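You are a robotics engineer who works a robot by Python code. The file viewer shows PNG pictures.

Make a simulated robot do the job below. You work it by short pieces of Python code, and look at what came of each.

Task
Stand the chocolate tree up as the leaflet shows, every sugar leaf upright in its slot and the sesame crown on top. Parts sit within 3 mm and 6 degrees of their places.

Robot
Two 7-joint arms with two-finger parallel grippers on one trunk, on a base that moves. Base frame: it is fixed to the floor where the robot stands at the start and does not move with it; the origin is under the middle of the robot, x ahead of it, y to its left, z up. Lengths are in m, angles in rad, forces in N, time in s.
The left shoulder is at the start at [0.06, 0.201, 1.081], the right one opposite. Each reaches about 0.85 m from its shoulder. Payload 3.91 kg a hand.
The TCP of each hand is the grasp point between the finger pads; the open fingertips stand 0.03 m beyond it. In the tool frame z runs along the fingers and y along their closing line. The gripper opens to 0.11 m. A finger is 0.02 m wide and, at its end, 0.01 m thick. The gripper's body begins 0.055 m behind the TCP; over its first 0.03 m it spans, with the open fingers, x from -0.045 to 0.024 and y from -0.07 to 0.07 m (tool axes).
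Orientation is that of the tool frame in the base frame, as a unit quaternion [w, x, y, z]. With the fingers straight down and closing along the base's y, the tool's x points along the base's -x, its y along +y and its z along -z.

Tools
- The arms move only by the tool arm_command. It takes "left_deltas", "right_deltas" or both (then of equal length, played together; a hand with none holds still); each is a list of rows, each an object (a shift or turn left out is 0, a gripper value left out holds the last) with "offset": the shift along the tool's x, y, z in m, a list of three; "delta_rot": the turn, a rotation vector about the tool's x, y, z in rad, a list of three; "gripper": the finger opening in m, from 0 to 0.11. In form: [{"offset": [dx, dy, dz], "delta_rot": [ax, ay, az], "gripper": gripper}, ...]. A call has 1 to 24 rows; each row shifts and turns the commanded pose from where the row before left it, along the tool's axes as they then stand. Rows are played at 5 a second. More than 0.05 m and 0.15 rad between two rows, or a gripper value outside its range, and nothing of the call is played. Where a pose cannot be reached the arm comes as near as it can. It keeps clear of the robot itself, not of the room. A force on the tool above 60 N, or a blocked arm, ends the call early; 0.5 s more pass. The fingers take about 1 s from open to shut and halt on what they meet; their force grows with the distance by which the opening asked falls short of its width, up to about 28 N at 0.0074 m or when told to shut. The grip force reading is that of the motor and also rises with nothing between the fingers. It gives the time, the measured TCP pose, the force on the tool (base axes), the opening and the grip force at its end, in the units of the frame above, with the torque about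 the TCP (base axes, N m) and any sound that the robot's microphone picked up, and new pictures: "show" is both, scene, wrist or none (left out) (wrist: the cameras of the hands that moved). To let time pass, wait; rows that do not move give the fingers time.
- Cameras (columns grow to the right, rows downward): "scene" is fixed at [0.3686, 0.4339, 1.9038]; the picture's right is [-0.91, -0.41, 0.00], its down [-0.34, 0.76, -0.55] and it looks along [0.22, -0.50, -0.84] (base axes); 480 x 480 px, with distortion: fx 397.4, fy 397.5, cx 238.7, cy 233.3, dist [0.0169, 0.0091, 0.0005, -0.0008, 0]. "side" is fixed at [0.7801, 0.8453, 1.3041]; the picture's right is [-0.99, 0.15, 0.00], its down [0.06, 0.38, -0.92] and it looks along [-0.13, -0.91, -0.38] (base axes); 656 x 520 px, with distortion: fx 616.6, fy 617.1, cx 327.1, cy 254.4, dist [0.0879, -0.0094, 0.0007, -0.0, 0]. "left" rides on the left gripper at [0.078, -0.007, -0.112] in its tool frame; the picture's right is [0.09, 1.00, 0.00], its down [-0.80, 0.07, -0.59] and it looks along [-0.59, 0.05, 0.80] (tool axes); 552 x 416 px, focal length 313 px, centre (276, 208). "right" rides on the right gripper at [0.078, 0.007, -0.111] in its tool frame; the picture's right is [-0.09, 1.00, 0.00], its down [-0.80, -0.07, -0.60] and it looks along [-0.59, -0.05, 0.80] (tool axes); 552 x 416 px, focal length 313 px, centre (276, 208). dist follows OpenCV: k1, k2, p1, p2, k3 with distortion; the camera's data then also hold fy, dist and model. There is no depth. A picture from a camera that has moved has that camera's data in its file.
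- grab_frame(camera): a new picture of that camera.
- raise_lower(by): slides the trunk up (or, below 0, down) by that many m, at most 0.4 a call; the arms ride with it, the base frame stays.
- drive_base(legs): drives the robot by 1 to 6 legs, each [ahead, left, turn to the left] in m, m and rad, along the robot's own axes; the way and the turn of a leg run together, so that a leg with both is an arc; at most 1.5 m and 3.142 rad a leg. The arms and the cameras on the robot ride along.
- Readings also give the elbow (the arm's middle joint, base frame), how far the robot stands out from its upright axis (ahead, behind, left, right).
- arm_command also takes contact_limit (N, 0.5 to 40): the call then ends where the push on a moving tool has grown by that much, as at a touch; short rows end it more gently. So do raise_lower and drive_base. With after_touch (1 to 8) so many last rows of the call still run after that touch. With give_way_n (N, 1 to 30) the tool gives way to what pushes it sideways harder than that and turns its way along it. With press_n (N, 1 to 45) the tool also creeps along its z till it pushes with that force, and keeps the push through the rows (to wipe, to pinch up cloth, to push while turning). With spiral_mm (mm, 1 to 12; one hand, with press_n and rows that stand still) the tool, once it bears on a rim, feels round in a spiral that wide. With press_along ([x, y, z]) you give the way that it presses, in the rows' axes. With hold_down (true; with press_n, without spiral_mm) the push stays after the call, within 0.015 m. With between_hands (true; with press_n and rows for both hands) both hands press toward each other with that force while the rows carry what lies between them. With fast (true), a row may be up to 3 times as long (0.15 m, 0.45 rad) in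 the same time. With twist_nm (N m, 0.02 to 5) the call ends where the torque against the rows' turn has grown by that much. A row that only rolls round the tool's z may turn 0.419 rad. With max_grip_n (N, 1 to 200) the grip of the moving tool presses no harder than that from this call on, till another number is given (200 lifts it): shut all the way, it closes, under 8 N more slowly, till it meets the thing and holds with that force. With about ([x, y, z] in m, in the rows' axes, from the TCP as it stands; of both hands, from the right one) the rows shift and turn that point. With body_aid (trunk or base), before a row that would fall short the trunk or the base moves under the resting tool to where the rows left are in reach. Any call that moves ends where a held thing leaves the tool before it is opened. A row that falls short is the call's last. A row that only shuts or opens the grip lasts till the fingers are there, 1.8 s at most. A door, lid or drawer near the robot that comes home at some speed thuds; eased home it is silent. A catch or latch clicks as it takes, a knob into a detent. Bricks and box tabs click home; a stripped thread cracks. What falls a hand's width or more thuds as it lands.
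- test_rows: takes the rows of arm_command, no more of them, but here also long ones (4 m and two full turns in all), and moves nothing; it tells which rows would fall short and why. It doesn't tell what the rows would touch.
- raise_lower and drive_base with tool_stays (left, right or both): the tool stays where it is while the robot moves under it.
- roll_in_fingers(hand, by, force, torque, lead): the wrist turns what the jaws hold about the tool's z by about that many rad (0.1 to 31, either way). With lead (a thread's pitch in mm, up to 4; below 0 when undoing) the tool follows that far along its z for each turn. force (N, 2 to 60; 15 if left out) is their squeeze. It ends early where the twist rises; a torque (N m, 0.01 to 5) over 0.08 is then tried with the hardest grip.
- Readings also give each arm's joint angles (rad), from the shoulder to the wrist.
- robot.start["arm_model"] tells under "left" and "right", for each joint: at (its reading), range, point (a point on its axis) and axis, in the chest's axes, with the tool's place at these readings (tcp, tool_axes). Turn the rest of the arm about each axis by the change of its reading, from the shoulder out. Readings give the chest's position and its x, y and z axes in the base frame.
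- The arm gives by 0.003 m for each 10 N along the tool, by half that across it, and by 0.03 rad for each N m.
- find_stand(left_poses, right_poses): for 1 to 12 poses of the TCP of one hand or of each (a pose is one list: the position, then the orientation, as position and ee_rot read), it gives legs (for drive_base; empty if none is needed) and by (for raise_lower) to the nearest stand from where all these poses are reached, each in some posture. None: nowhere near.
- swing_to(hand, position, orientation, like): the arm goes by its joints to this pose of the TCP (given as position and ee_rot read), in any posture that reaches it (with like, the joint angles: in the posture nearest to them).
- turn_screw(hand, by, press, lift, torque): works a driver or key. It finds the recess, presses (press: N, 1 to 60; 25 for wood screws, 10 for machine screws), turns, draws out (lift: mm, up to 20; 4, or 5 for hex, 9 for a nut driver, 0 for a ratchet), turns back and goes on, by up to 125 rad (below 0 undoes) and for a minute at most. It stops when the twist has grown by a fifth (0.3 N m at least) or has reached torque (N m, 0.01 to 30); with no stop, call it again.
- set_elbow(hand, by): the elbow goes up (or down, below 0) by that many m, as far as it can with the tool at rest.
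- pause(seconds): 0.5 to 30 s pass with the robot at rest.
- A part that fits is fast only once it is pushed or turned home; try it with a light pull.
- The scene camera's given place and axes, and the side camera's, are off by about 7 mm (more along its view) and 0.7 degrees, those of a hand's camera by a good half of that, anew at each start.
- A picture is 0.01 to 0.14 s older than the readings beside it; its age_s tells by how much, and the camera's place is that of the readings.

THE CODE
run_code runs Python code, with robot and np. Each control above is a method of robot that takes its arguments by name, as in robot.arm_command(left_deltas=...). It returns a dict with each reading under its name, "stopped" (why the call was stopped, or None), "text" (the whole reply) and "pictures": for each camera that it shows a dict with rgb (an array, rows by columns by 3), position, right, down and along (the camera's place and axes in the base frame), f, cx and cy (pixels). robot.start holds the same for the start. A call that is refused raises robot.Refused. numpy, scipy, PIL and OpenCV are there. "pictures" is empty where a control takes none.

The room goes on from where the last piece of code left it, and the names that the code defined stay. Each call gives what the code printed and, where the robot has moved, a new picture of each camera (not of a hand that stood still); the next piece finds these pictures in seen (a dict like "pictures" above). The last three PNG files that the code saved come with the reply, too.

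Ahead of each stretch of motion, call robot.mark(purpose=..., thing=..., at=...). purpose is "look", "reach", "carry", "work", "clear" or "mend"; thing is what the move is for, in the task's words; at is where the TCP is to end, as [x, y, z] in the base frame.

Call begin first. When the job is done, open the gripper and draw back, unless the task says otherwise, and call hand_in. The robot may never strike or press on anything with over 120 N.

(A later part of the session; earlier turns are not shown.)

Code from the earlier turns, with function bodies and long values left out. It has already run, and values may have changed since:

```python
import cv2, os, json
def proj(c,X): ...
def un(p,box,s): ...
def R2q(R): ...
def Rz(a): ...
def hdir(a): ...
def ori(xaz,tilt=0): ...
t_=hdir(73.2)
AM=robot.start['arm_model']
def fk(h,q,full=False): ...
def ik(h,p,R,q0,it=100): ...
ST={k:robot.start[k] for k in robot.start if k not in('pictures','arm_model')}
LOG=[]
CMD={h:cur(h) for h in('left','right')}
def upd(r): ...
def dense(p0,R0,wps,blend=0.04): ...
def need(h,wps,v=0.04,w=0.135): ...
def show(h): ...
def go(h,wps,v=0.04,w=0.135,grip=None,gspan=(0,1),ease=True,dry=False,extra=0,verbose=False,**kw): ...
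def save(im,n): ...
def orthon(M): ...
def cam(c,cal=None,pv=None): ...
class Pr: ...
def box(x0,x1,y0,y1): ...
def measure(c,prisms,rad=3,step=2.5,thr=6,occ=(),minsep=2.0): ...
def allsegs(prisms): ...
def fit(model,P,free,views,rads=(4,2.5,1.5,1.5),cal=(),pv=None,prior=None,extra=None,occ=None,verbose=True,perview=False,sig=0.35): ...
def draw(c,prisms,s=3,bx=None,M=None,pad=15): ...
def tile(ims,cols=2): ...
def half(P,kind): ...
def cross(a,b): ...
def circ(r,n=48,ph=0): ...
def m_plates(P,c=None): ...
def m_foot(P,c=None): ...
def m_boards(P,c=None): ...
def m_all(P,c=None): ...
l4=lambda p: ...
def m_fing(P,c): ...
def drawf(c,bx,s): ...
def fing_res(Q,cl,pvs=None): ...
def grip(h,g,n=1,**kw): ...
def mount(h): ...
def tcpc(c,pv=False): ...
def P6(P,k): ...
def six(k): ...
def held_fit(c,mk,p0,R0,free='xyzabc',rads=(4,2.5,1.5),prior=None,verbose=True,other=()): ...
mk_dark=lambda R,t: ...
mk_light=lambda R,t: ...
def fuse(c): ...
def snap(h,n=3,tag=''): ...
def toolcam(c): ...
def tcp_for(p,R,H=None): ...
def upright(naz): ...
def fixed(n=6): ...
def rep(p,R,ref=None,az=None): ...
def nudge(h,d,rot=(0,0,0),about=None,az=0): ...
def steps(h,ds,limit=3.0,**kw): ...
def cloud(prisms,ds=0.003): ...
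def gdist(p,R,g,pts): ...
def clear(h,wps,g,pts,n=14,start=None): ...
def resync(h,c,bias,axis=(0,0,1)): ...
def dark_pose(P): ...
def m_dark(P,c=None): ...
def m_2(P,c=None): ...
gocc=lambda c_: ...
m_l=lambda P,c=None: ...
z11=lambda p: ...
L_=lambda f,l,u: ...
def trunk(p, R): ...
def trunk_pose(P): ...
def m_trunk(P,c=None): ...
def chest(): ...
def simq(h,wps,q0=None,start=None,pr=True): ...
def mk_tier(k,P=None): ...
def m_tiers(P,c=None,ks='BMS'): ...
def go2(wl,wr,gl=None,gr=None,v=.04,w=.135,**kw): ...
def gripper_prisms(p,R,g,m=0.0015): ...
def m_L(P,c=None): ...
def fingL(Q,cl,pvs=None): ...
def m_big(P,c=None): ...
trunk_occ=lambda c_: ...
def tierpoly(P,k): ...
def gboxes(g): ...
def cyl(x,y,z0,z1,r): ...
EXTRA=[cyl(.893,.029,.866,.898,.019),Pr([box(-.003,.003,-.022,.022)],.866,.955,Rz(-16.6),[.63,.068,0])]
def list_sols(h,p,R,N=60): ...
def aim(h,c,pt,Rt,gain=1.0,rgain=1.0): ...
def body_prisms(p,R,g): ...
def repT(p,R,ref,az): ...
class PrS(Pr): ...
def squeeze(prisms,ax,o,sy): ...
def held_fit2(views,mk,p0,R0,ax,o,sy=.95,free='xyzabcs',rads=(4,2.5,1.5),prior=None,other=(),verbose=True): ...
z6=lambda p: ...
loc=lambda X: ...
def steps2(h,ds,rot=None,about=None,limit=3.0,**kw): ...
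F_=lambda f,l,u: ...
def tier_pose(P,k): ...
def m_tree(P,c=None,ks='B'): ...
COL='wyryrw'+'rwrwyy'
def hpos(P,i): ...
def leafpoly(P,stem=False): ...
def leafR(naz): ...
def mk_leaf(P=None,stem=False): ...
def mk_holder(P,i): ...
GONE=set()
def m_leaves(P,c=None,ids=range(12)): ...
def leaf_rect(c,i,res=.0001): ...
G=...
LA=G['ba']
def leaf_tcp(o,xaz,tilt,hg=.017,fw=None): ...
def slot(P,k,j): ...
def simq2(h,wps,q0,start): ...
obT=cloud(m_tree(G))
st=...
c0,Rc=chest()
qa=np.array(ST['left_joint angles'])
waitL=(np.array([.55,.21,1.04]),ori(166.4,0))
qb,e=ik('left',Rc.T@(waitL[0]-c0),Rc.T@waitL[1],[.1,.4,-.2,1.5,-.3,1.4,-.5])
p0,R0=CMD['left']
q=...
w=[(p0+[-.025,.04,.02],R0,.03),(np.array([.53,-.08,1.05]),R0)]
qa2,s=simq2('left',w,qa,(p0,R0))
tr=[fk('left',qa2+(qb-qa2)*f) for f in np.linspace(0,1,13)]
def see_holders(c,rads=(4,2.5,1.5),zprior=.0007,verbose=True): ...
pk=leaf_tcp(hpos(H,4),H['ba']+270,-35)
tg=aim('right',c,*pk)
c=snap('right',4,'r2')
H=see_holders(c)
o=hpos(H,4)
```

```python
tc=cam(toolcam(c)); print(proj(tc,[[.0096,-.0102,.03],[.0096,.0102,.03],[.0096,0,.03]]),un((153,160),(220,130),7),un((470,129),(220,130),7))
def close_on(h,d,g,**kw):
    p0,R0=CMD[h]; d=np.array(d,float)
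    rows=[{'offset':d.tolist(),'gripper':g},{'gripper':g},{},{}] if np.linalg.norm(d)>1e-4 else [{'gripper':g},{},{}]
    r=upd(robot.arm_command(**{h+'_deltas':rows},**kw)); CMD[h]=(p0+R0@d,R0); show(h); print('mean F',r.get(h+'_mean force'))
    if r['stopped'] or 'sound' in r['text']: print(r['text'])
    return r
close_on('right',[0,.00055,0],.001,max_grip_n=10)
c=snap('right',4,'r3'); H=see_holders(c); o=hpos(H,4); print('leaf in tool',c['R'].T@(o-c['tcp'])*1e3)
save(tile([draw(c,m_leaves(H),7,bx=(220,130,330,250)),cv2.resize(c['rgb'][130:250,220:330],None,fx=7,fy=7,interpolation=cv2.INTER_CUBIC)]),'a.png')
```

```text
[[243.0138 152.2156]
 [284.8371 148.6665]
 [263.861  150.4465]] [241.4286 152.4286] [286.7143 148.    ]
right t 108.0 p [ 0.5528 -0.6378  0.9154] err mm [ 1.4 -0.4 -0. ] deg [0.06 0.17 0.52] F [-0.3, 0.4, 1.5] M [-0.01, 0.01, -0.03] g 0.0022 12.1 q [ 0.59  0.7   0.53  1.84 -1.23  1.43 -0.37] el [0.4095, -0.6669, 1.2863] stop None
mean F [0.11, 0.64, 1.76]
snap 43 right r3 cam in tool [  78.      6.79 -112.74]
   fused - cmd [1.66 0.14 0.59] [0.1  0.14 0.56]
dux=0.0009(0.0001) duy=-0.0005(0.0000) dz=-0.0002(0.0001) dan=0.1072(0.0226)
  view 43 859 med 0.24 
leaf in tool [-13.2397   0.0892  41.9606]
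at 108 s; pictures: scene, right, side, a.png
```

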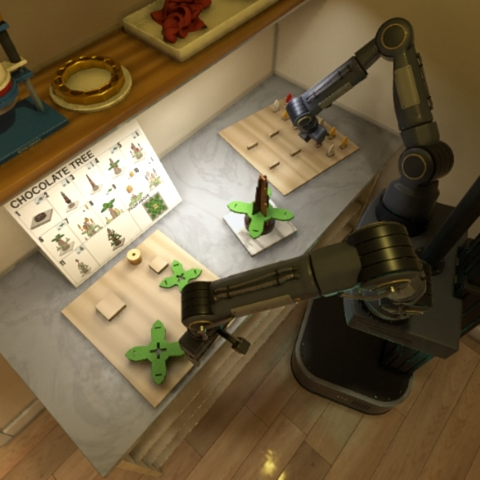

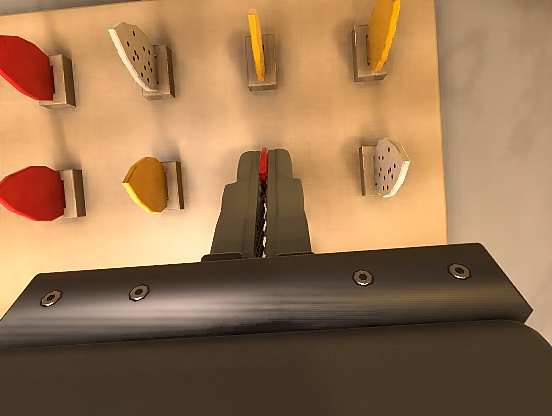

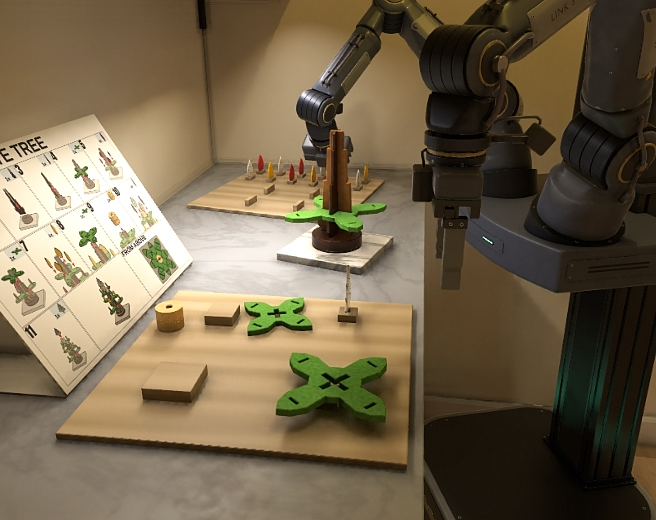

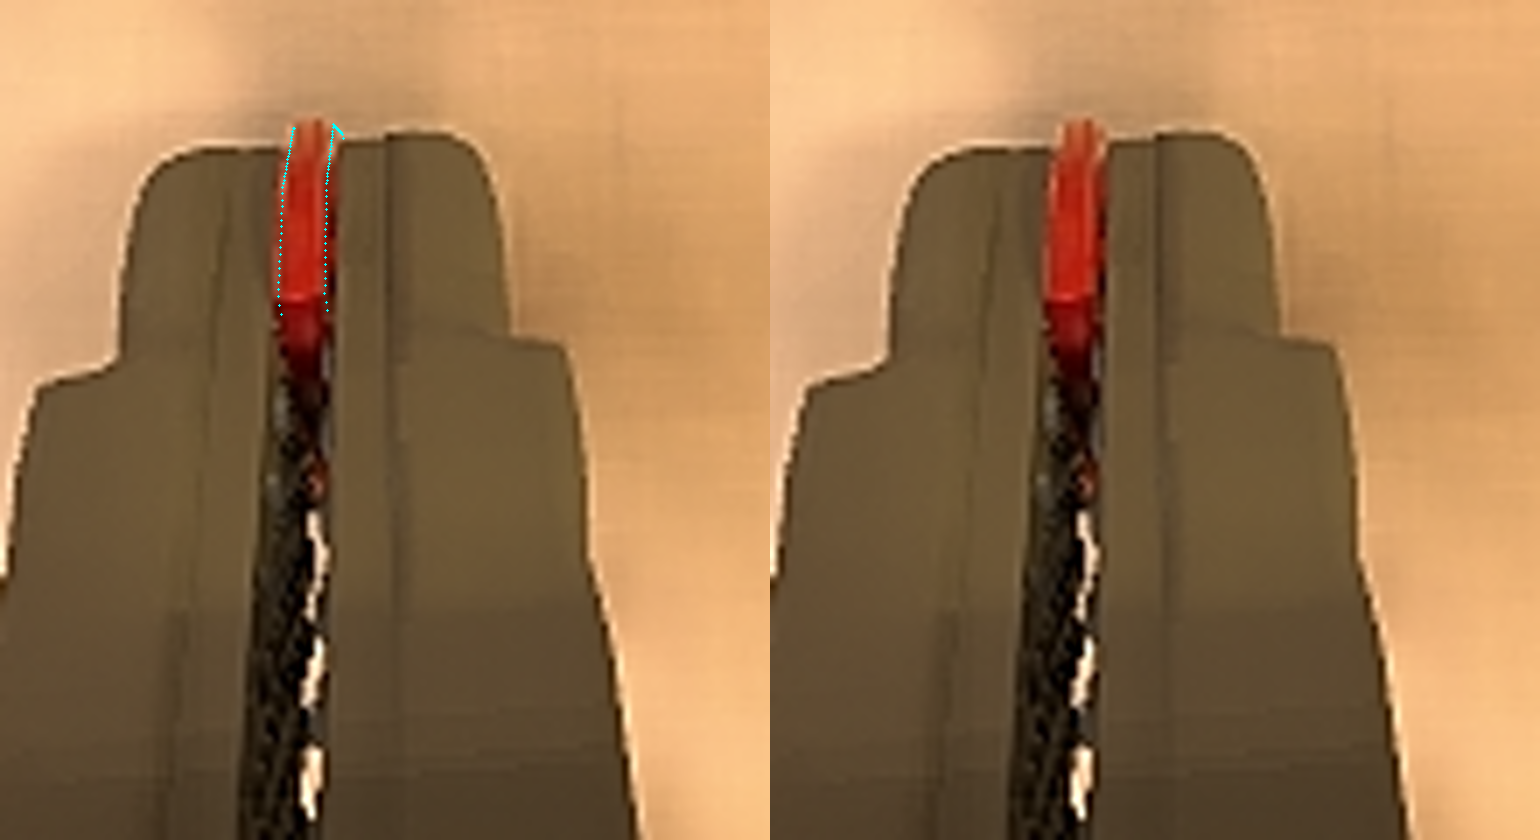

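```python
def set_leaf_in_hand(c,o):
    global HR
    y=c['R'][:,1]; up=np.array([0,0,1.]); up=up-y*(up@y); up/=np.linalg.norm(up)
    Rl=np.stack([np.cross(up,y),up,y],1); t=c['R'].T@(o-c['tcp']); t[1]=0.00005
    HR=(t,c['R'].T@Rl); print('held',np.round(t*1e3,2))
def leaf_target(o,a,xaz,up=(0,0,1)):
    """tcp pose that puts the held leaf's shoulder at o, its normal along azimuth a (mod 180), tool x toward xaz"""
    n=a if np.cos(np.radians(a-(xaz-90)))>0 else a+180
    y=np.array(up,float); z=hdir(n); z=z-y*(z@y); z/=np.linalg.norm(z)
    return tcp_for(o,np.stack([np.cross(y,z),y,z],1),HR)
PLACED=[]
def placed_prisms(P,use=False):
    out=[]
    for k,j in PLACED:
        o,a=slot(P,k,j); pr=mk_leaf(P)(leafR(a),o); pr[0].use=use; out+=pr
    return out
KS='B'
def see_tier(c,k,rads=(4,2.5,1.5),held=True,verbose=True,zs=.0007):
    c['pv']=None; occ=placed_prisms(G)+m_trunk(G)[:2]+sum([mk_tier(q)(*tier_pose(G,q)[::-1]) for q in KS if q!=k],[])+CAPP
    if held: occ=occ+[Pr([box(-.016,.016,-.008,.044)],-.003,.003,c['R']@HR[1],c['tcp']+c['R']@HR[0])]
    t='t'+k
    return fit(lambda P,c_:mk_tier(k)(*tier_pose(P,k)[::-1]),G,six(t),[c],rads=rads,occ=lambda c_:occ,prior={t+'z':(G[t+'z'],zs),t+'a':(G[t+'a'],.25),t+'b':(G[t+'b'],.25)},verbose=verbose)
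CAPP=[]
def leaf_err(c,P,k,j):
    o,a=slot(P,k,j); pl=c['tcp']+c['R']@HR[0]; Rl=c['R']@HR[1]; e=Rz(a).T@(pl-Rl[:,1]*.004-o)*1e3+[0,0,4]
    yaw=np.degrees(np.arcsin(Rl[:,2]@hdir(a+90)*np.sign(Rl[:,2]@hdir(a))))
    print('leaf - slot: radial,tangential,up mm',np.round(e,2),'yaw',round(yaw,2),'lean',np.round(np.degrees(Rz(a).T@Rl[:,1])[:2],2)); return e
set_leaf_in_hand(c,o); REF=c; GONE.add(4)
def carry_leaf(k,j,xaz,via=None,back=.06,lift=.075,dry=False):
    o,a=slot(G,k,j); pl=leaf_target(o+[0,0,.011],a,xaz); p0,R0=CMD['right']
    ap=(pl[0]-back*pl[1][:,2],pl[1]) if abs(pl[1][2,2])<.95 else (pl[0]+[0,0,.03]+pl[1][:,0]*.012,pl[1])
    w=[(p0+[0,0,lift],R0,lift-.02)]+(via or [])+[ap]
    obs=cloud(m_tree(G,ks=KS)+placed_prisms(G)+m_leaves(G)+CAPP)
    clear('right',w,.003,obs); q,s=simq2('right',w+[pl],ST['right_joint angles'],CMD['right']); print(s,need('right',w))
    D=dense(p0,R0,w)[12::3]; print('leaf clearance',round(min(np.linalg.norm(obs-(p+R@(HR[0]+HR[1]@[x,y,0])),axis=1).min() for p,R,_ in D for x,y in((0,-.007),(.014,.01),(-.014,.01))),4))
    if dry: go('right',w,dry=True); return
    robot.mark(purpose='carry',thing={'B':'red','M':'yellow','S':'white'}[k]+' sugar leaf',at=(pl[0]-[0,0,.011]).tolist())
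    go('right',w); return snap('right',4,f'{k}{j}a')
via=[(np.array([.70,-.40,1.03]),ori(262,-35),.1)]
carry_leaf('B',0,281.7,via,dry=True)
```

```text
held [-13.24   0.05  41.96]
clear mm [ 11  47  68  92 118  97  74  58  49  20   2  -1   0  25] worst box 0
end [-0.41  1.31  0.65  0.89 -1.3   1.88 -0.73] margin 0.03 elbow t -0.52..-0.18 z 1.21 err 0.0003 16
leaf clearance 0.0073
16 rows
every row is in reach
at 108 s; pictures: scene, side
```

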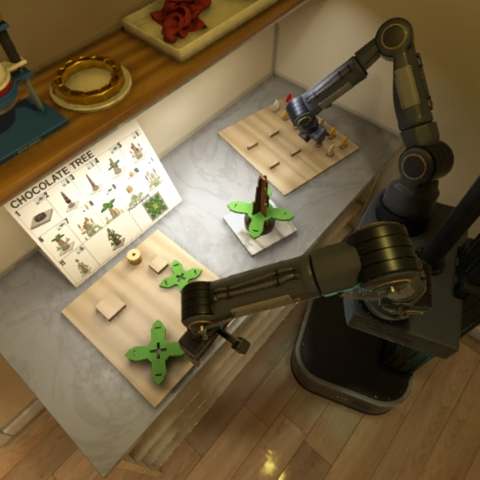

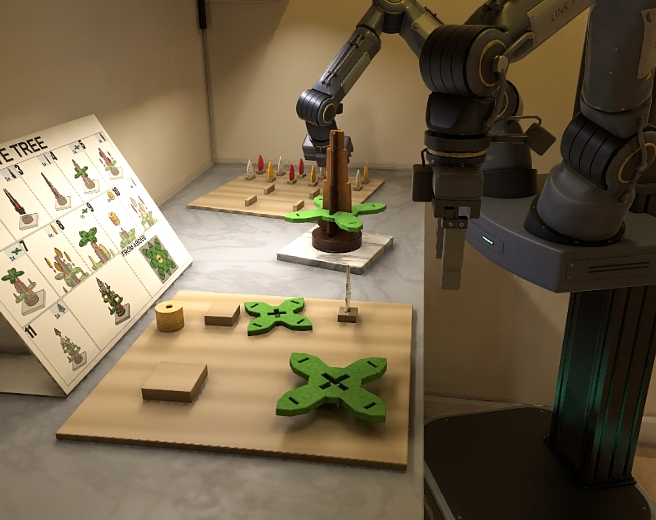

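```python
via=[(np.array([.66,-.44,1.02]),ori(172,-25),.1)]
carry_leaf('B',0,101.7,via,dry=True)
via2=[(np.array([.55,-.44,1.02]),ori(172,-25),.1)]
carry_leaf('B',2,101.7,via2,dry=True)
```

```text
clear mm [ 11  53  77 101 128 139 117  95  78  74  70  63  49  48] worst box 7
end [ 0.03  0.92  0.46  1.31 -0.11  0.98  1.76] margin 0.26 elbow t -0.52..-0.37 z 1.27 err 0.0003 22
leaf clearance 0.0073
22 rows
every row is in reach
clear mm [ 11  52  66  81  97 122 131 122 103  89  75  65  57  48] worst box 7
end [0.11 0.58 0.49 1.95 0.02 0.67 1.73] margin 0.36 elbow t -0.52..-0.44 z 1.29 err 0.0003 22
leaf clearance 0.0073
22 rows
every row is in reach
at 108 s; pictures: scene, side
```

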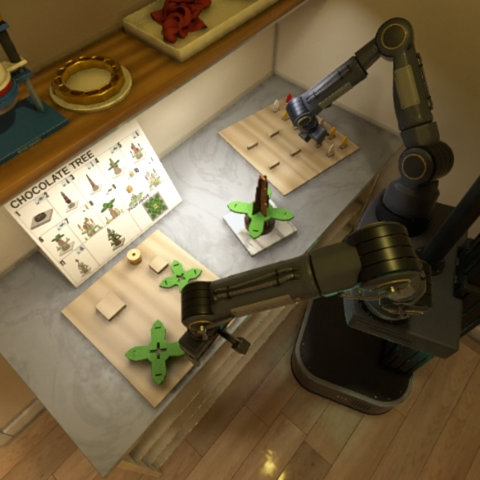

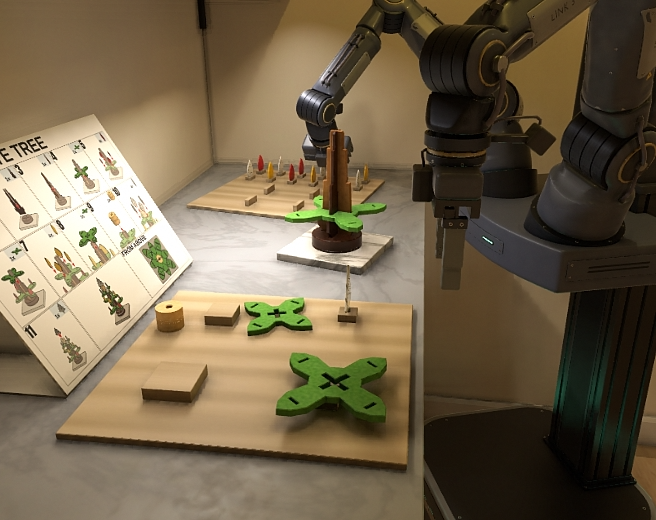

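```python
c=carry_leaf('B',0,101.7,via); Sx,Dx=fixed()
P=see_tier(c,'B'); leaf_err(c,P,'B',0)
def leafcrop(c): return cv2.resize(c['rgb'][135:195,240:290],None,fx=7,fy=7,interpolation=cv2.INTER_CUBIC)
def tierprisms(P,k): return mk_tier(k)(*tier_pose(P,k)[::-1])
save(tile([draw(c,tierprisms(P,'B'),800),np.concatenate([leafcrop(REF),leafcrop(c)],1)]),'a.png')
pl=c['tcp']+c['R']@HR[0]; u0=proj(cam(Dx),pl)[0].astype(int)
save(tile([draw(Dx,mk_leaf(stem=True)(c['R']@HR[1],pl),12,bx=(u0[0]-25,u0[1]-30,u0[0]+25,u0[1]+25)),cv2.resize(Dx['rgb'][u0[1]-30:u0[1]+25,u0[0]-25:u0[0]+25],None,fx=12,fy=12,interpolation=cv2.INTER_CUBIC)]),'b.png')
```

```text
clear mm [ 11  53  77 101 128 139 117  95  78  74  70  63  49  48] worst box 7
end [ 0.03  0.92  0.46  1.31 -0.11  0.98  1.76] margin 0.26 elbow t -0.52..-0.37 z 1.27 err 0.0003 22
leaf clearance 0.0073
right t 113.2 p [ 0.6903 -0.2667  1.0451] err mm [-2.8  2.5  1.6] deg [-0.17  0.14  0.03] F [0.2, 0.6, 0.7] M [0.0, -0.01, -0.01] g 0.0022 12.5 q [ 0.07  0.82  0.49  1.27 -0.09  1.12  1.76] el [0.4673, -0.5576, 1.2966] stop None
snap 44 right B0a cam in tool [  76.41    9.92 -110.12]
   fused - cmd [-1.22  2.57  0.69] [-0.11  0.16  0.07]
tBx=-0.0011(0.0001) tBy=-0.0000(0.0001) tBz=0.9404(0.0002) tBa=0.0267(0.1530) tBb=0.1114(0.1477) tBc=0.2763(0.0610)
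  view 44 300 med 0.22 
leaf - slot: radial,tangential,up mm [ -0.41 -32.71  61.33] yaw -0.0 lean [0.18 0.08]
at 113 s; pictures: scene, right, side, a.png, b.png
```

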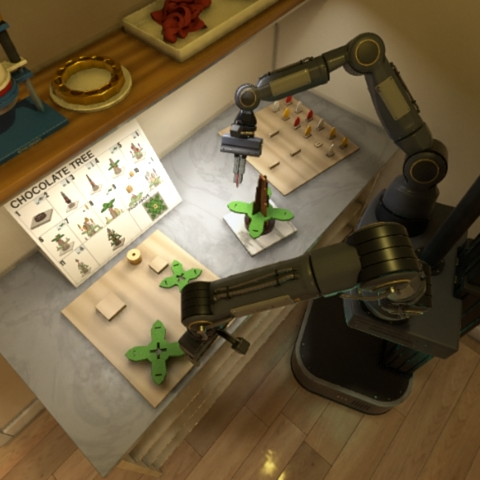

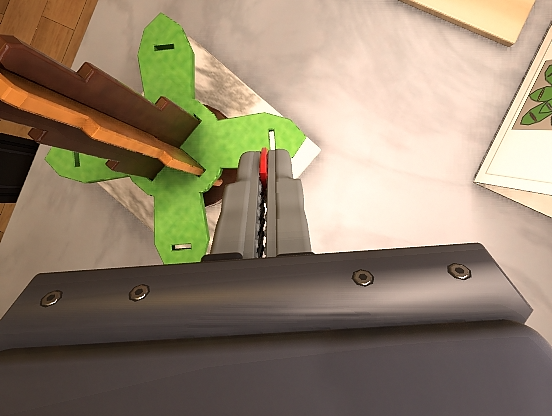

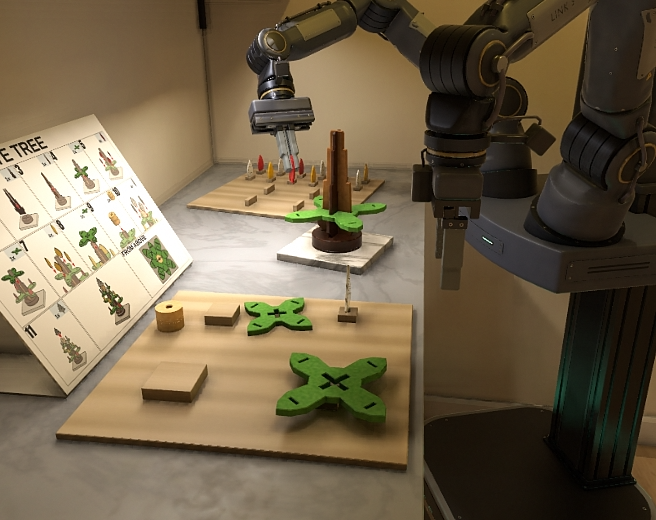

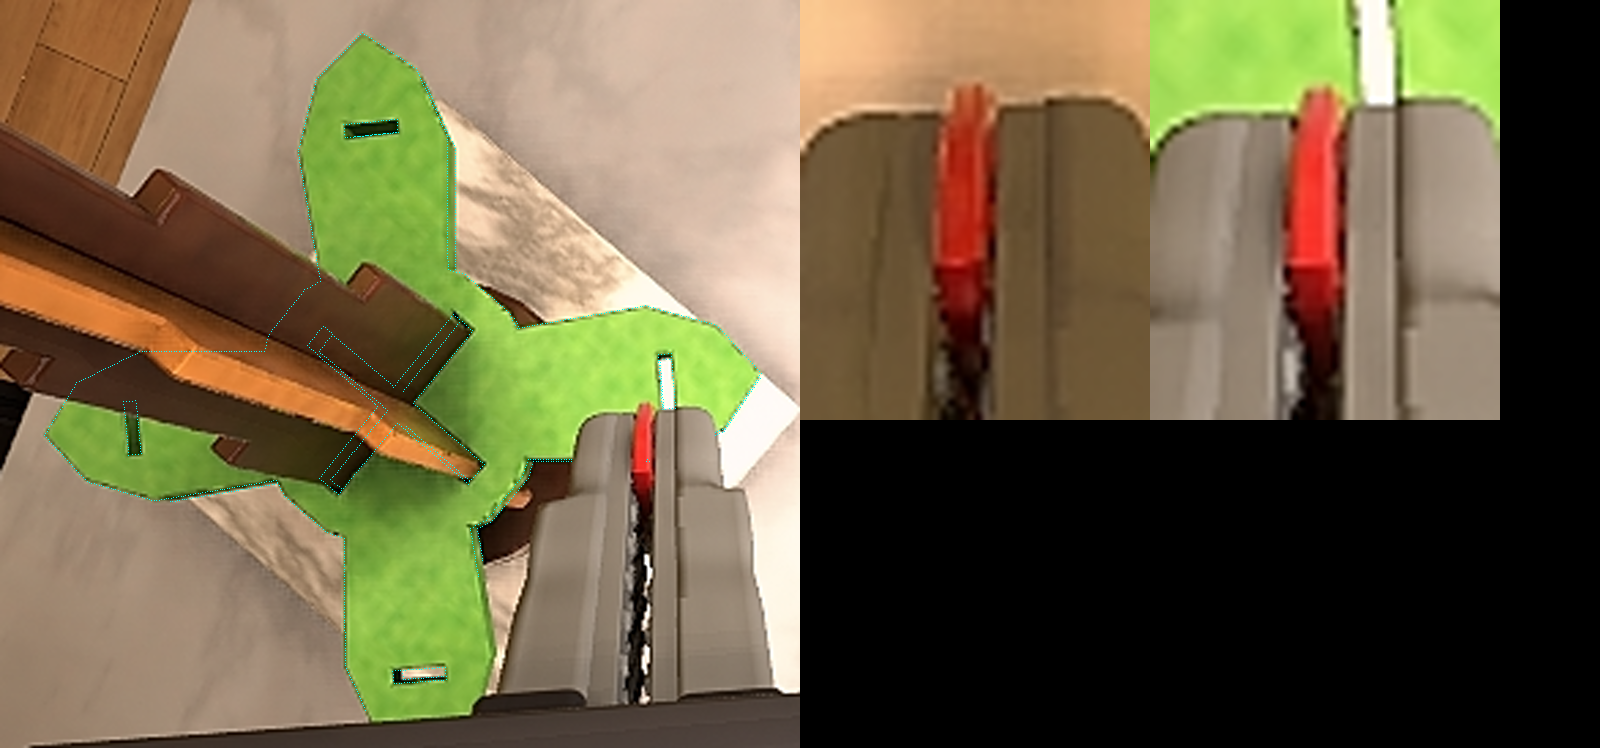

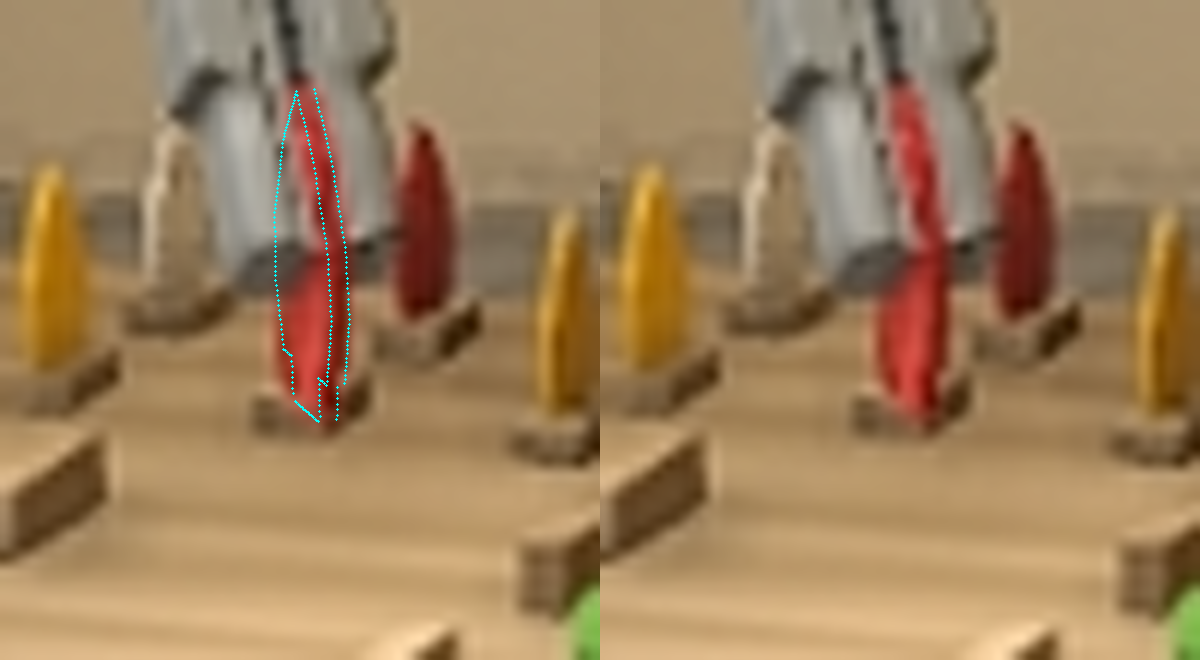

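```python
def hover(c,P,k,j,xaz,h=.011):
    o,a=slot(P,k,j); tg=aim('right',c,*leaf_target(o+[0,0,h],a,xaz))
    go('right',[tg],v=.022); c=snap('right',4,f'{k}{j}h'); P=see_tier(c,k,rads=(3,2,1.5)); e=leaf_err(c,P,k,j); return c,P,e
c,P,e=hover(c,P,'B',0,101.7); Sx,Dx=fixed()
save(tile([draw(c,tierprisms(P,'B'),800),np.concatenate([leafcrop(REF),leafcrop(c)],1)]),'a.png')
def sidecrop(X,s=12,w=25,h0=30,h1=25):
    u0=proj(cam(Dx),X)[0].astype(int); return cv2.resize(Dx['rgb'][u0[1]-h0:u0[1]+h1,u0[0]-w:u0[0]+w],None,fx=s,fy=s,interpolation=cv2.INTER_CUBIC)
save(sidecrop(slot(G,'B',0)[0],16),'b.png')
```

```text
right t 114.7 p [ 0.6844 -0.2361  0.9936] err mm [-2.2  1.1  0.5] deg [-0.09 -0.05  0.08] F [-1.0, -0.1, 0.7] M [0.03, -0.03, -0.01] g 0.0022 12.3 q [ 0.03  0.91  0.46  1.33 -0.11  0.98  1.76] el [0.4876, -0.5398, 1.2792] stop None
snap 45 right B0h cam in tool [  78.11    7.55 -111.06]
   fused - cmd [-1.7   1.29  0.41] [-0.05 -0.09  0.17]
tBx=-0.0014(0.0001) tBy=-0.0002(0.0001) tBz=0.9405(0.0002) tBa=0.1167(0.1794) tBb=0.0943(0.1553) tBc=0.2351(0.0628)
  view 45 254 med 0.17 
leaf - slot: radial,tangential,up mm [-0.15 -1.19 10.53] yaw 0.14 lean [-0.25 -0.01]
at 115 s; pictures: scene, right, side, a.png, b.png
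```

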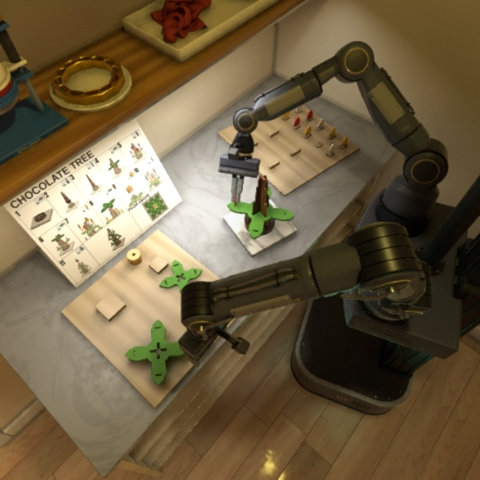

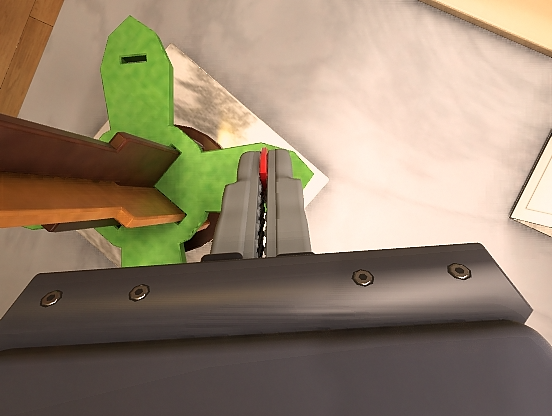

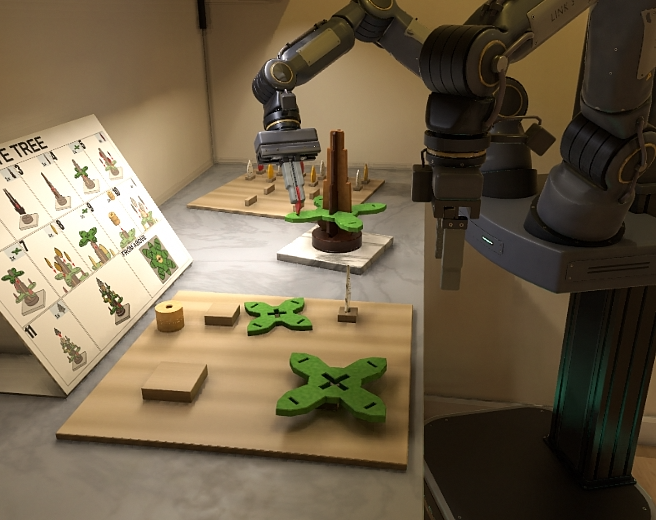

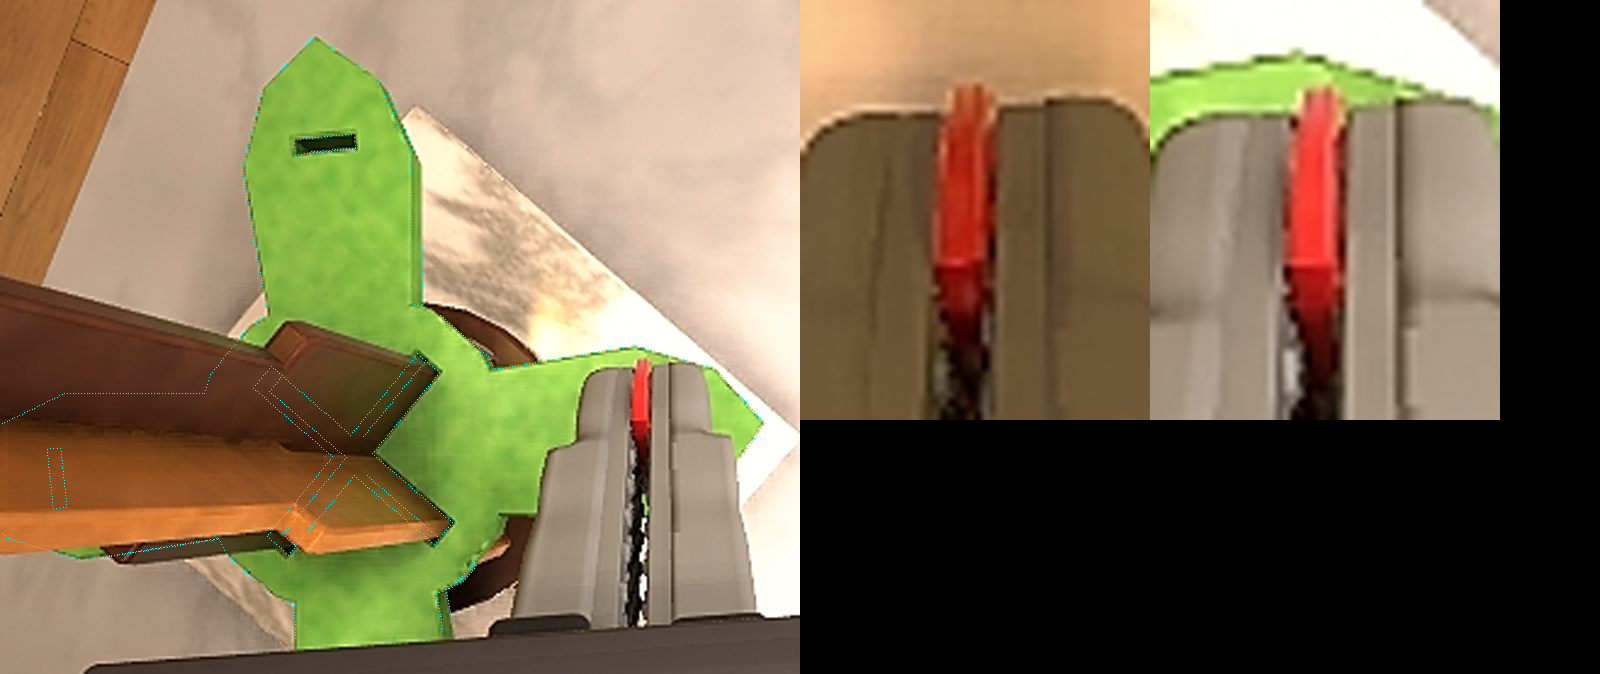

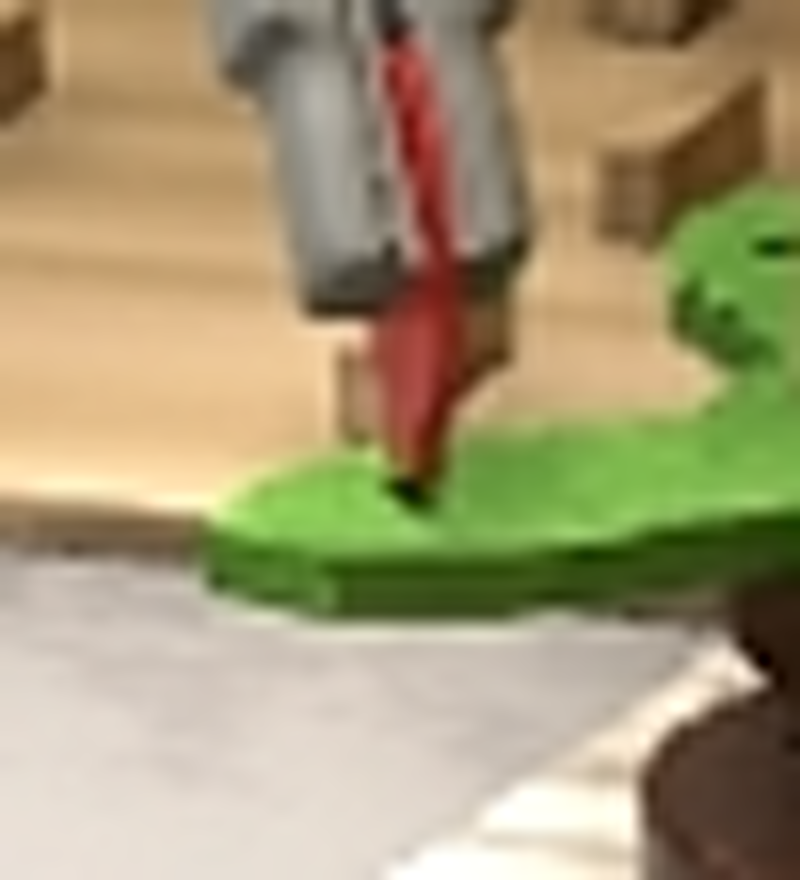

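```python
def insert(c,P,k,j,e,end=.3):
    o,a=slot(P,k,j); A=Rz(a); dz=e[2]-end
    n=int(np.ceil((dz-1.0)/1.6))
    ds=[A@[-e[0]/2,-e[1]/2,-.5]]*2+[[0,0,-(dz-1.0)/n]]*n
    r=steps2('right',ds,limit=2.0)
    c=snap('right',4,f'{k}{j}i'); P=see_tier(c,k,rads=(3,2,1.5)); e=leaf_err(c,P,k,j)
    return r,c,P,e
r,c,P,e=insert(c,P,'B',0,e); Sx,Dx=fixed()
save(tile([sidecrop(slot(G,'B',0)[0],14),np.concatenate([leafcrop(REF),leafcrop(c)],1)]),'b.png')
```

```text
right t 116.5 p [ 0.6853 -0.2338  0.9837] err mm [-1.2  2.2  0.8] deg [-0.07 -0.07  0.16] F [-0.2, -0.1, -1.0] M [0.02, -0.01, 0.0] g 0.0022 12.0 q [ 0.04  0.92  0.46  1.34 -0.11  0.96  1.75] el [0.489, -0.5406, 1.2746] stop None
snap 46 right B0i cam in tool [  78.      6.51 -111.5 ]
   fused - cmd [-1.27  1.97  0.9 ] [-0.09 -0.07  0.18]
tBx=-0.0014(0.0001) tBy=0.0006(0.0001) tBz=0.9401(0.0002) tBa=-0.0248(0.1732) tBb=0.1912(0.1479) tBc=0.1576(0.0585)
  view 46 265 med 0.16 
leaf - slot: radial,tangential,up mm [-0.01  0.1   1.4 ] yaw 0.23 lean [-0.22  0.03]
at 117 s; pictures: scene, right, side, b.png
```

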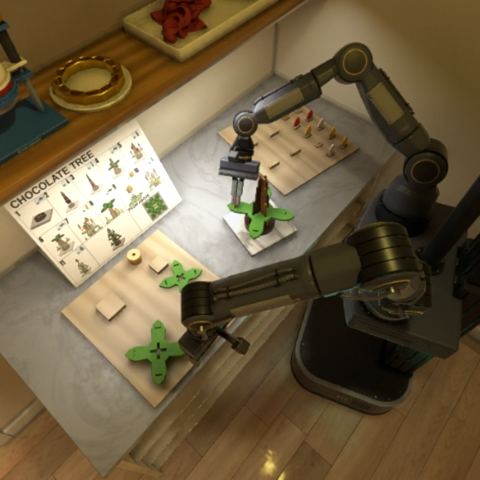

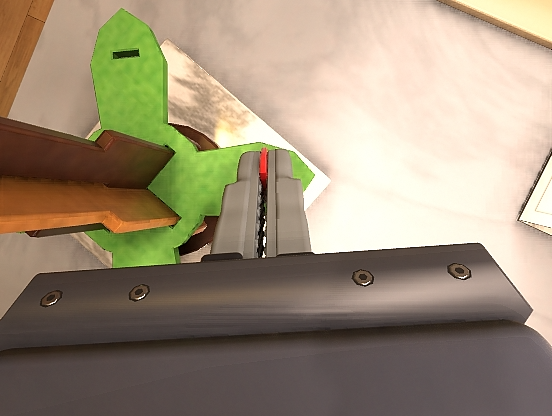

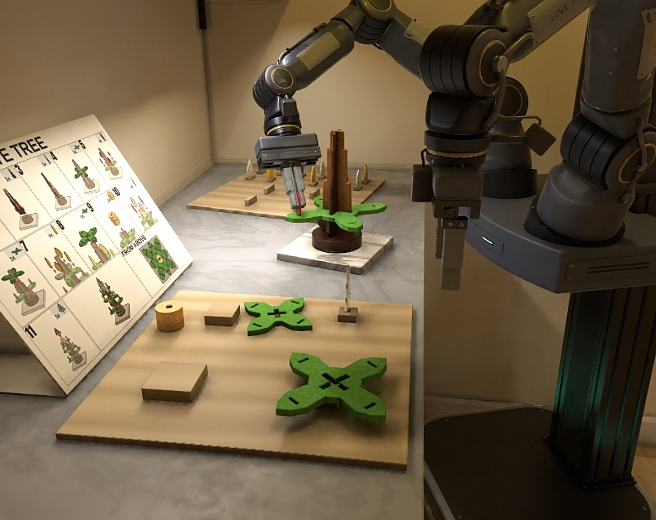

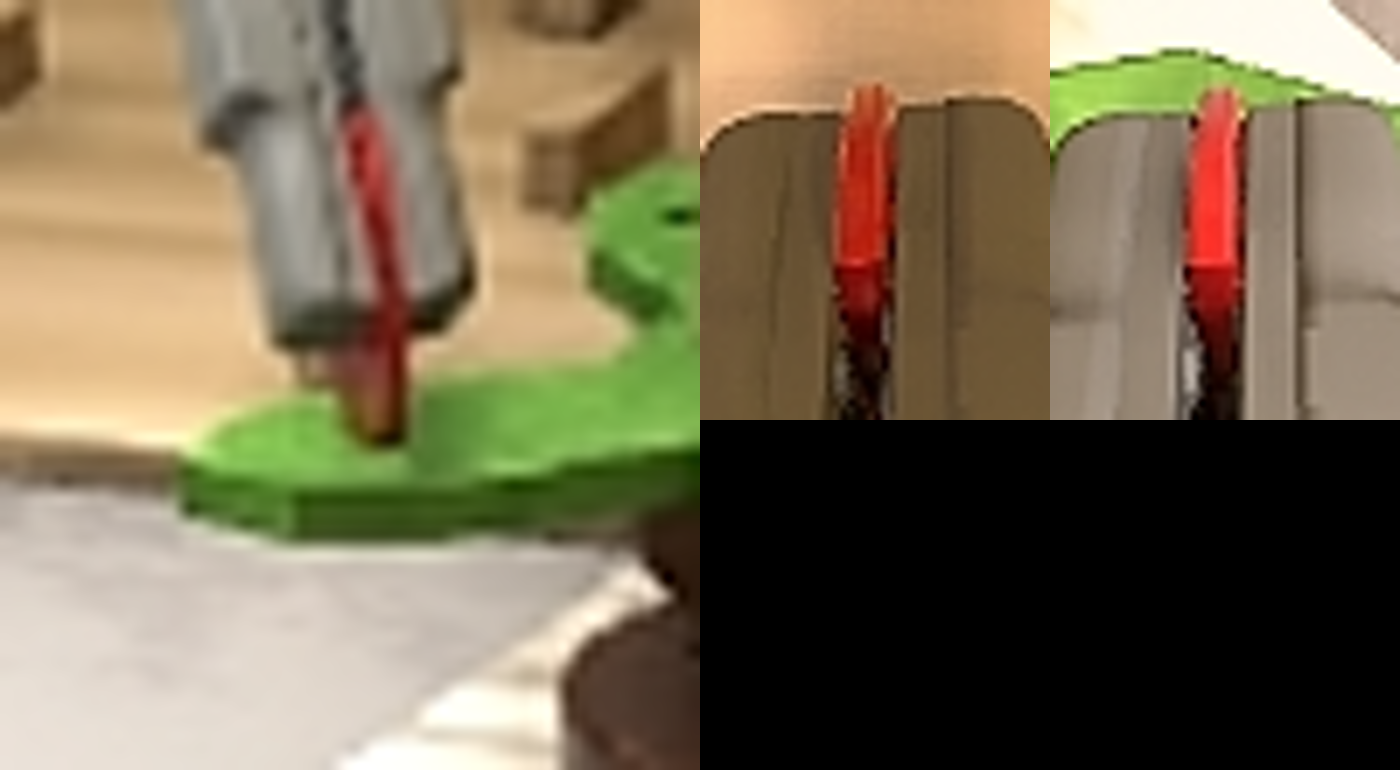

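```python
def release_leaf(k,j,down=0.,back=.05):
    p0,R0=CMD['right']; d=np.array([0,0,-down*1e-3])
    rows=([{'offset':(R0.T@d).tolist()},{}] if down>0 else [])+[{'gripper':.014}]
    r=upd(robot.arm_command(right_deltas=rows)); CMD['right']=(p0+d,R0); show('right')
    if r['stopped'] or 'sound' in r['text']: print(r['text'])
    PLACED.append((k,j)); c=snap('right',4,f'{k}{j}o')
    P=see_tier(c,k,rads=(3,2,1.5),held=False); return c,P
def see_leaf(c,P,k,j,views=None):
    o,a=slot(P,k,j); p,R=held_fit(views or [c],mk_leaf(),o,leafR(a),free='xzac',rads=(3,2,1.5),prior={'x':(0,.001),'z':(0,.0005),'c':(0,1)})
    print('leaf lean radial,tangential deg',np.round(np.degrees(Rz(a).T@R[:,1])[:2],2),'offset',np.round(Rz(a).T@(p-o)*1e3,2)); return p,R
c,P=release_leaf('B',0,1.1)
p,R=see_leaf(c,P,'B',0)
save(tile([draw(c,mk_leaf()(R,p),8,bx=(230,130,310,230)),cv2.resize(c['rgb'][130:230,230:310],None,fx=8,fy=8,interpolation=cv2.INTER_CUBIC)]),'a.png')
```

```text
right t 117.6 p [ 0.684  -0.2358  0.9827] err mm [-2.5  0.2  0.9] deg [-0.07 -0.07  0.16] F [-0.1, -0.3, 1.1] M [0.0, 0.03, -0.04] g 0.0142 0.1 q [ 0.04  0.92  0.45  1.34 -0.11  0.96  1.75] el [0.4907, -0.542, 1.2719] stop None
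snap 47 right B0o cam in tool [  77.75    8.02 -110.45]
   fused - cmd [-2.11  0.44  0.51] [-0.04  0.04  0.17]
tBx=-0.0013(0.0001) tBy=-0.0010(0.0001) tBz=0.9411(0.0002) tBa=0.0369(0.1644) tBb=0.3547(0.1520) tBc=-0.0007(0.0690)
  view 47 262 med 0.15 
hx=-0.0002(0.0005) hz=0.0001(0.0001) ha=-0.7773(0.2475) hc=-0.1511(0.8865)
  view 47 51 med 0.22 
leaf lean radial,tangential deg [-0.78  0.15] offset [ 0.12 -0.25  0.  ]
at 118 s; pictures: scene, right, side, a.png
```

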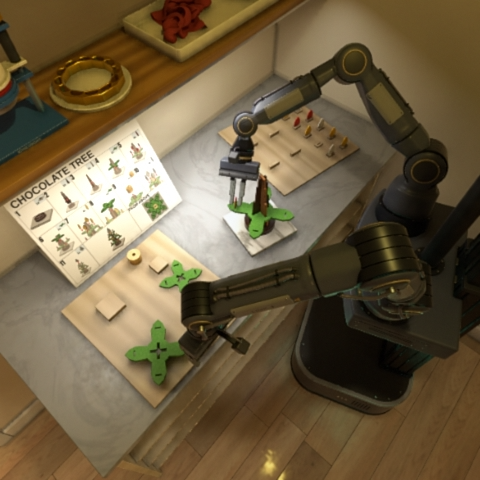

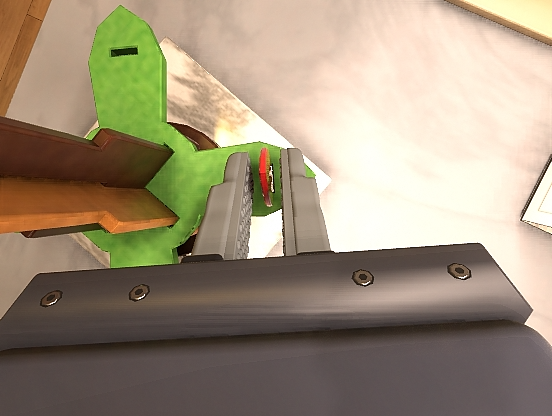

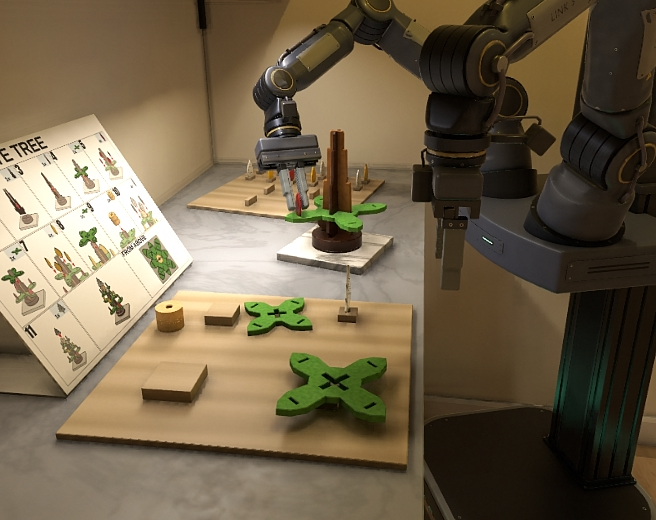

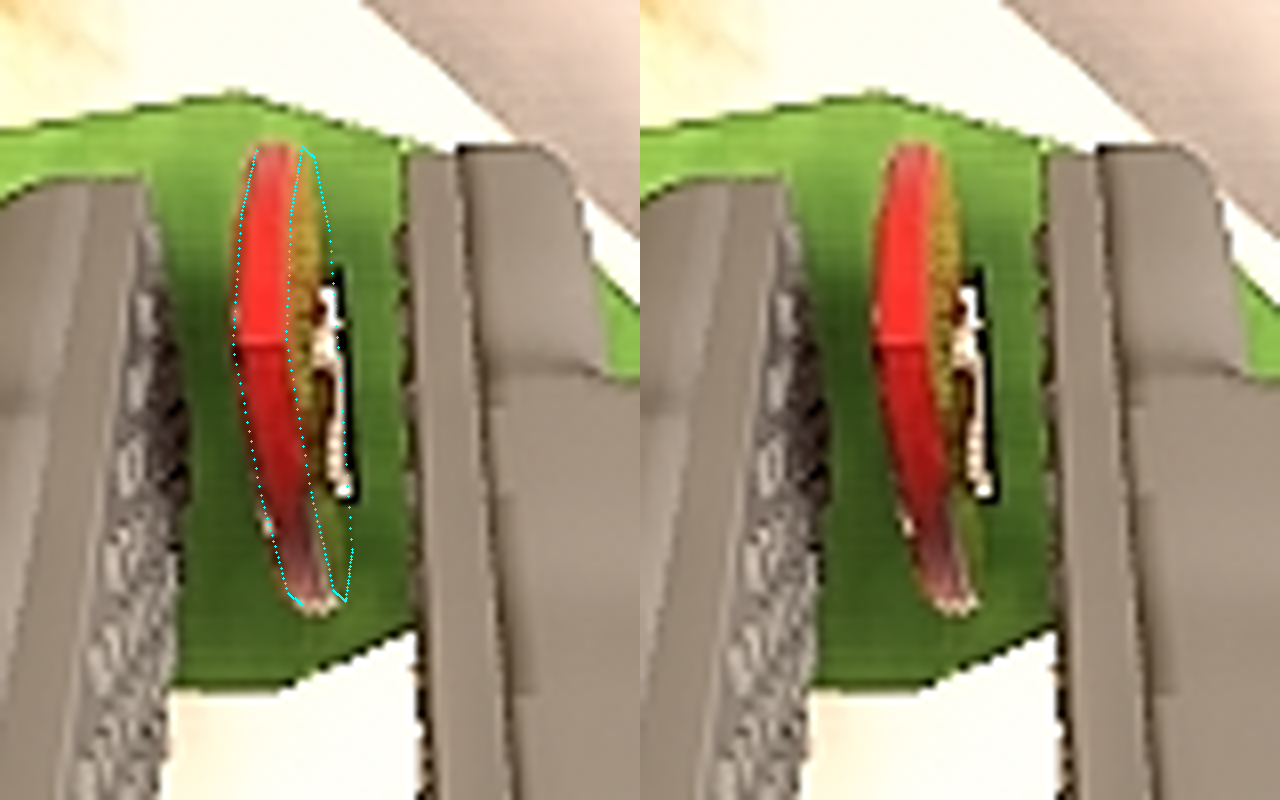

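```python
import inspect
def to_leaf(i,xaz,tilt,via=None,back=.05,pre=.06,dry=False,g=.02,first=True):
    p0,R0=CMD['right']
    pt,Rt=leaf_tcp(hpos(G,i),xaz,tilt)
    w=[(p0-back*R0[:,2],R0,back*.5)]+(via or [])+[(pt-pre*Rt[:,2],Rt)]
    obs=cloud(m_tree(G,ks=KS)+placed_prisms(G)+m_leaves(G)+CAPP)
    clear('right',w,g,obs); q,s=simq2('right',w+[(pt,Rt)],ST['right_joint angles'],CMD['right']); print(s,need('right',w),np.round(q,2))
    return w,pt
for i in range(12): print(i,COL[i],np.round(hpos(G,i),4))
w,pt=to_leaf(2,G['ba']+270,-35,via=[(np.array([.65,-.42,1.03]),ori(172,-25),.1)])
print(CMD['right'][0],w[0][0],w[-1][0])
```

```text
0 w [ 0.7572 -0.762   0.8742]
1 y [ 0.7045 -0.7334  0.8742]
2 r [ 0.6517 -0.7049  0.8742]
3 y [ 0.5989 -0.6763  0.8742]
4 r [ 0.5461 -0.6478  0.8742]
5 w [ 0.4933 -0.6192  0.8742]
6 r [ 0.7264 -0.8191  0.8742]
7 w [ 0.6736 -0.7905  0.8742]
8 r [ 0.6208 -0.762   0.8742]
9 w [ 0.568  -0.7334  0.8742]
10 y [ 0.5152 -0.7049  0.8742]
11 y [ 0.4624 -0.6764  0.8742]
clear mm [  8  31  38  56  61  67  72  84 106 139 120  95  63  38] worst box 10
end [ 0.55  0.89  0.47  1.35 -1.26  1.51 -0.67] margin 0.19 elbow t -0.50..-0.37 z 1.24 err 0.0003 21 [ 0.55  0.89  0.47  1.35 -1.26  1.51 -0.67]
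[ 0.6865 -0.236   0.9818] [ 0.6923 -0.264   1.0228] [ 0.6743 -0.663   0.965 ]
at 118 s; pictures: none, as the robot has not moved
```

```python
robot.mark(purpose='reach',thing='red sugar leaf',at=pt.tolist())
r=go('right',w,grip=.02,gspan=(.25,1))
c=snap('right',4,'h2pre'); H=see_holders(c)
print(np.round(hpos(H,2)-hpos(G,2),4))
Sx,Dx=fixed()
```

```text
right t 122.3 p [ 0.6759 -0.6631  0.9635] err mm [ 1.6 -0.1 -1.5] deg [-0.07  0.14  0.49] F [0.8, -0.1, 0.5] M [0.01, -0.02, -0.01] g 0.0202 0.0 q [ 0.45  0.85  0.5   1.28 -1.21  1.63 -0.7 ] el [0.4522, -0.6434, 1.2538] stop None
snap 48 right h2pre cam in tool [  76.88    6.61 -112.06]
   fused - cmd [ 1.96  0.61 -1.46] [-0.02  0.15  0.55]
dux=0.0007(0.0001) duy=-0.0007(0.0000) dz=-0.0006(0.0001) dan=0.1815(0.0219)
  view 48 950 med 0.24 
[ 0.0006 -0.001  -0.0006]
at 122 s; pictures: scene, right, side
```

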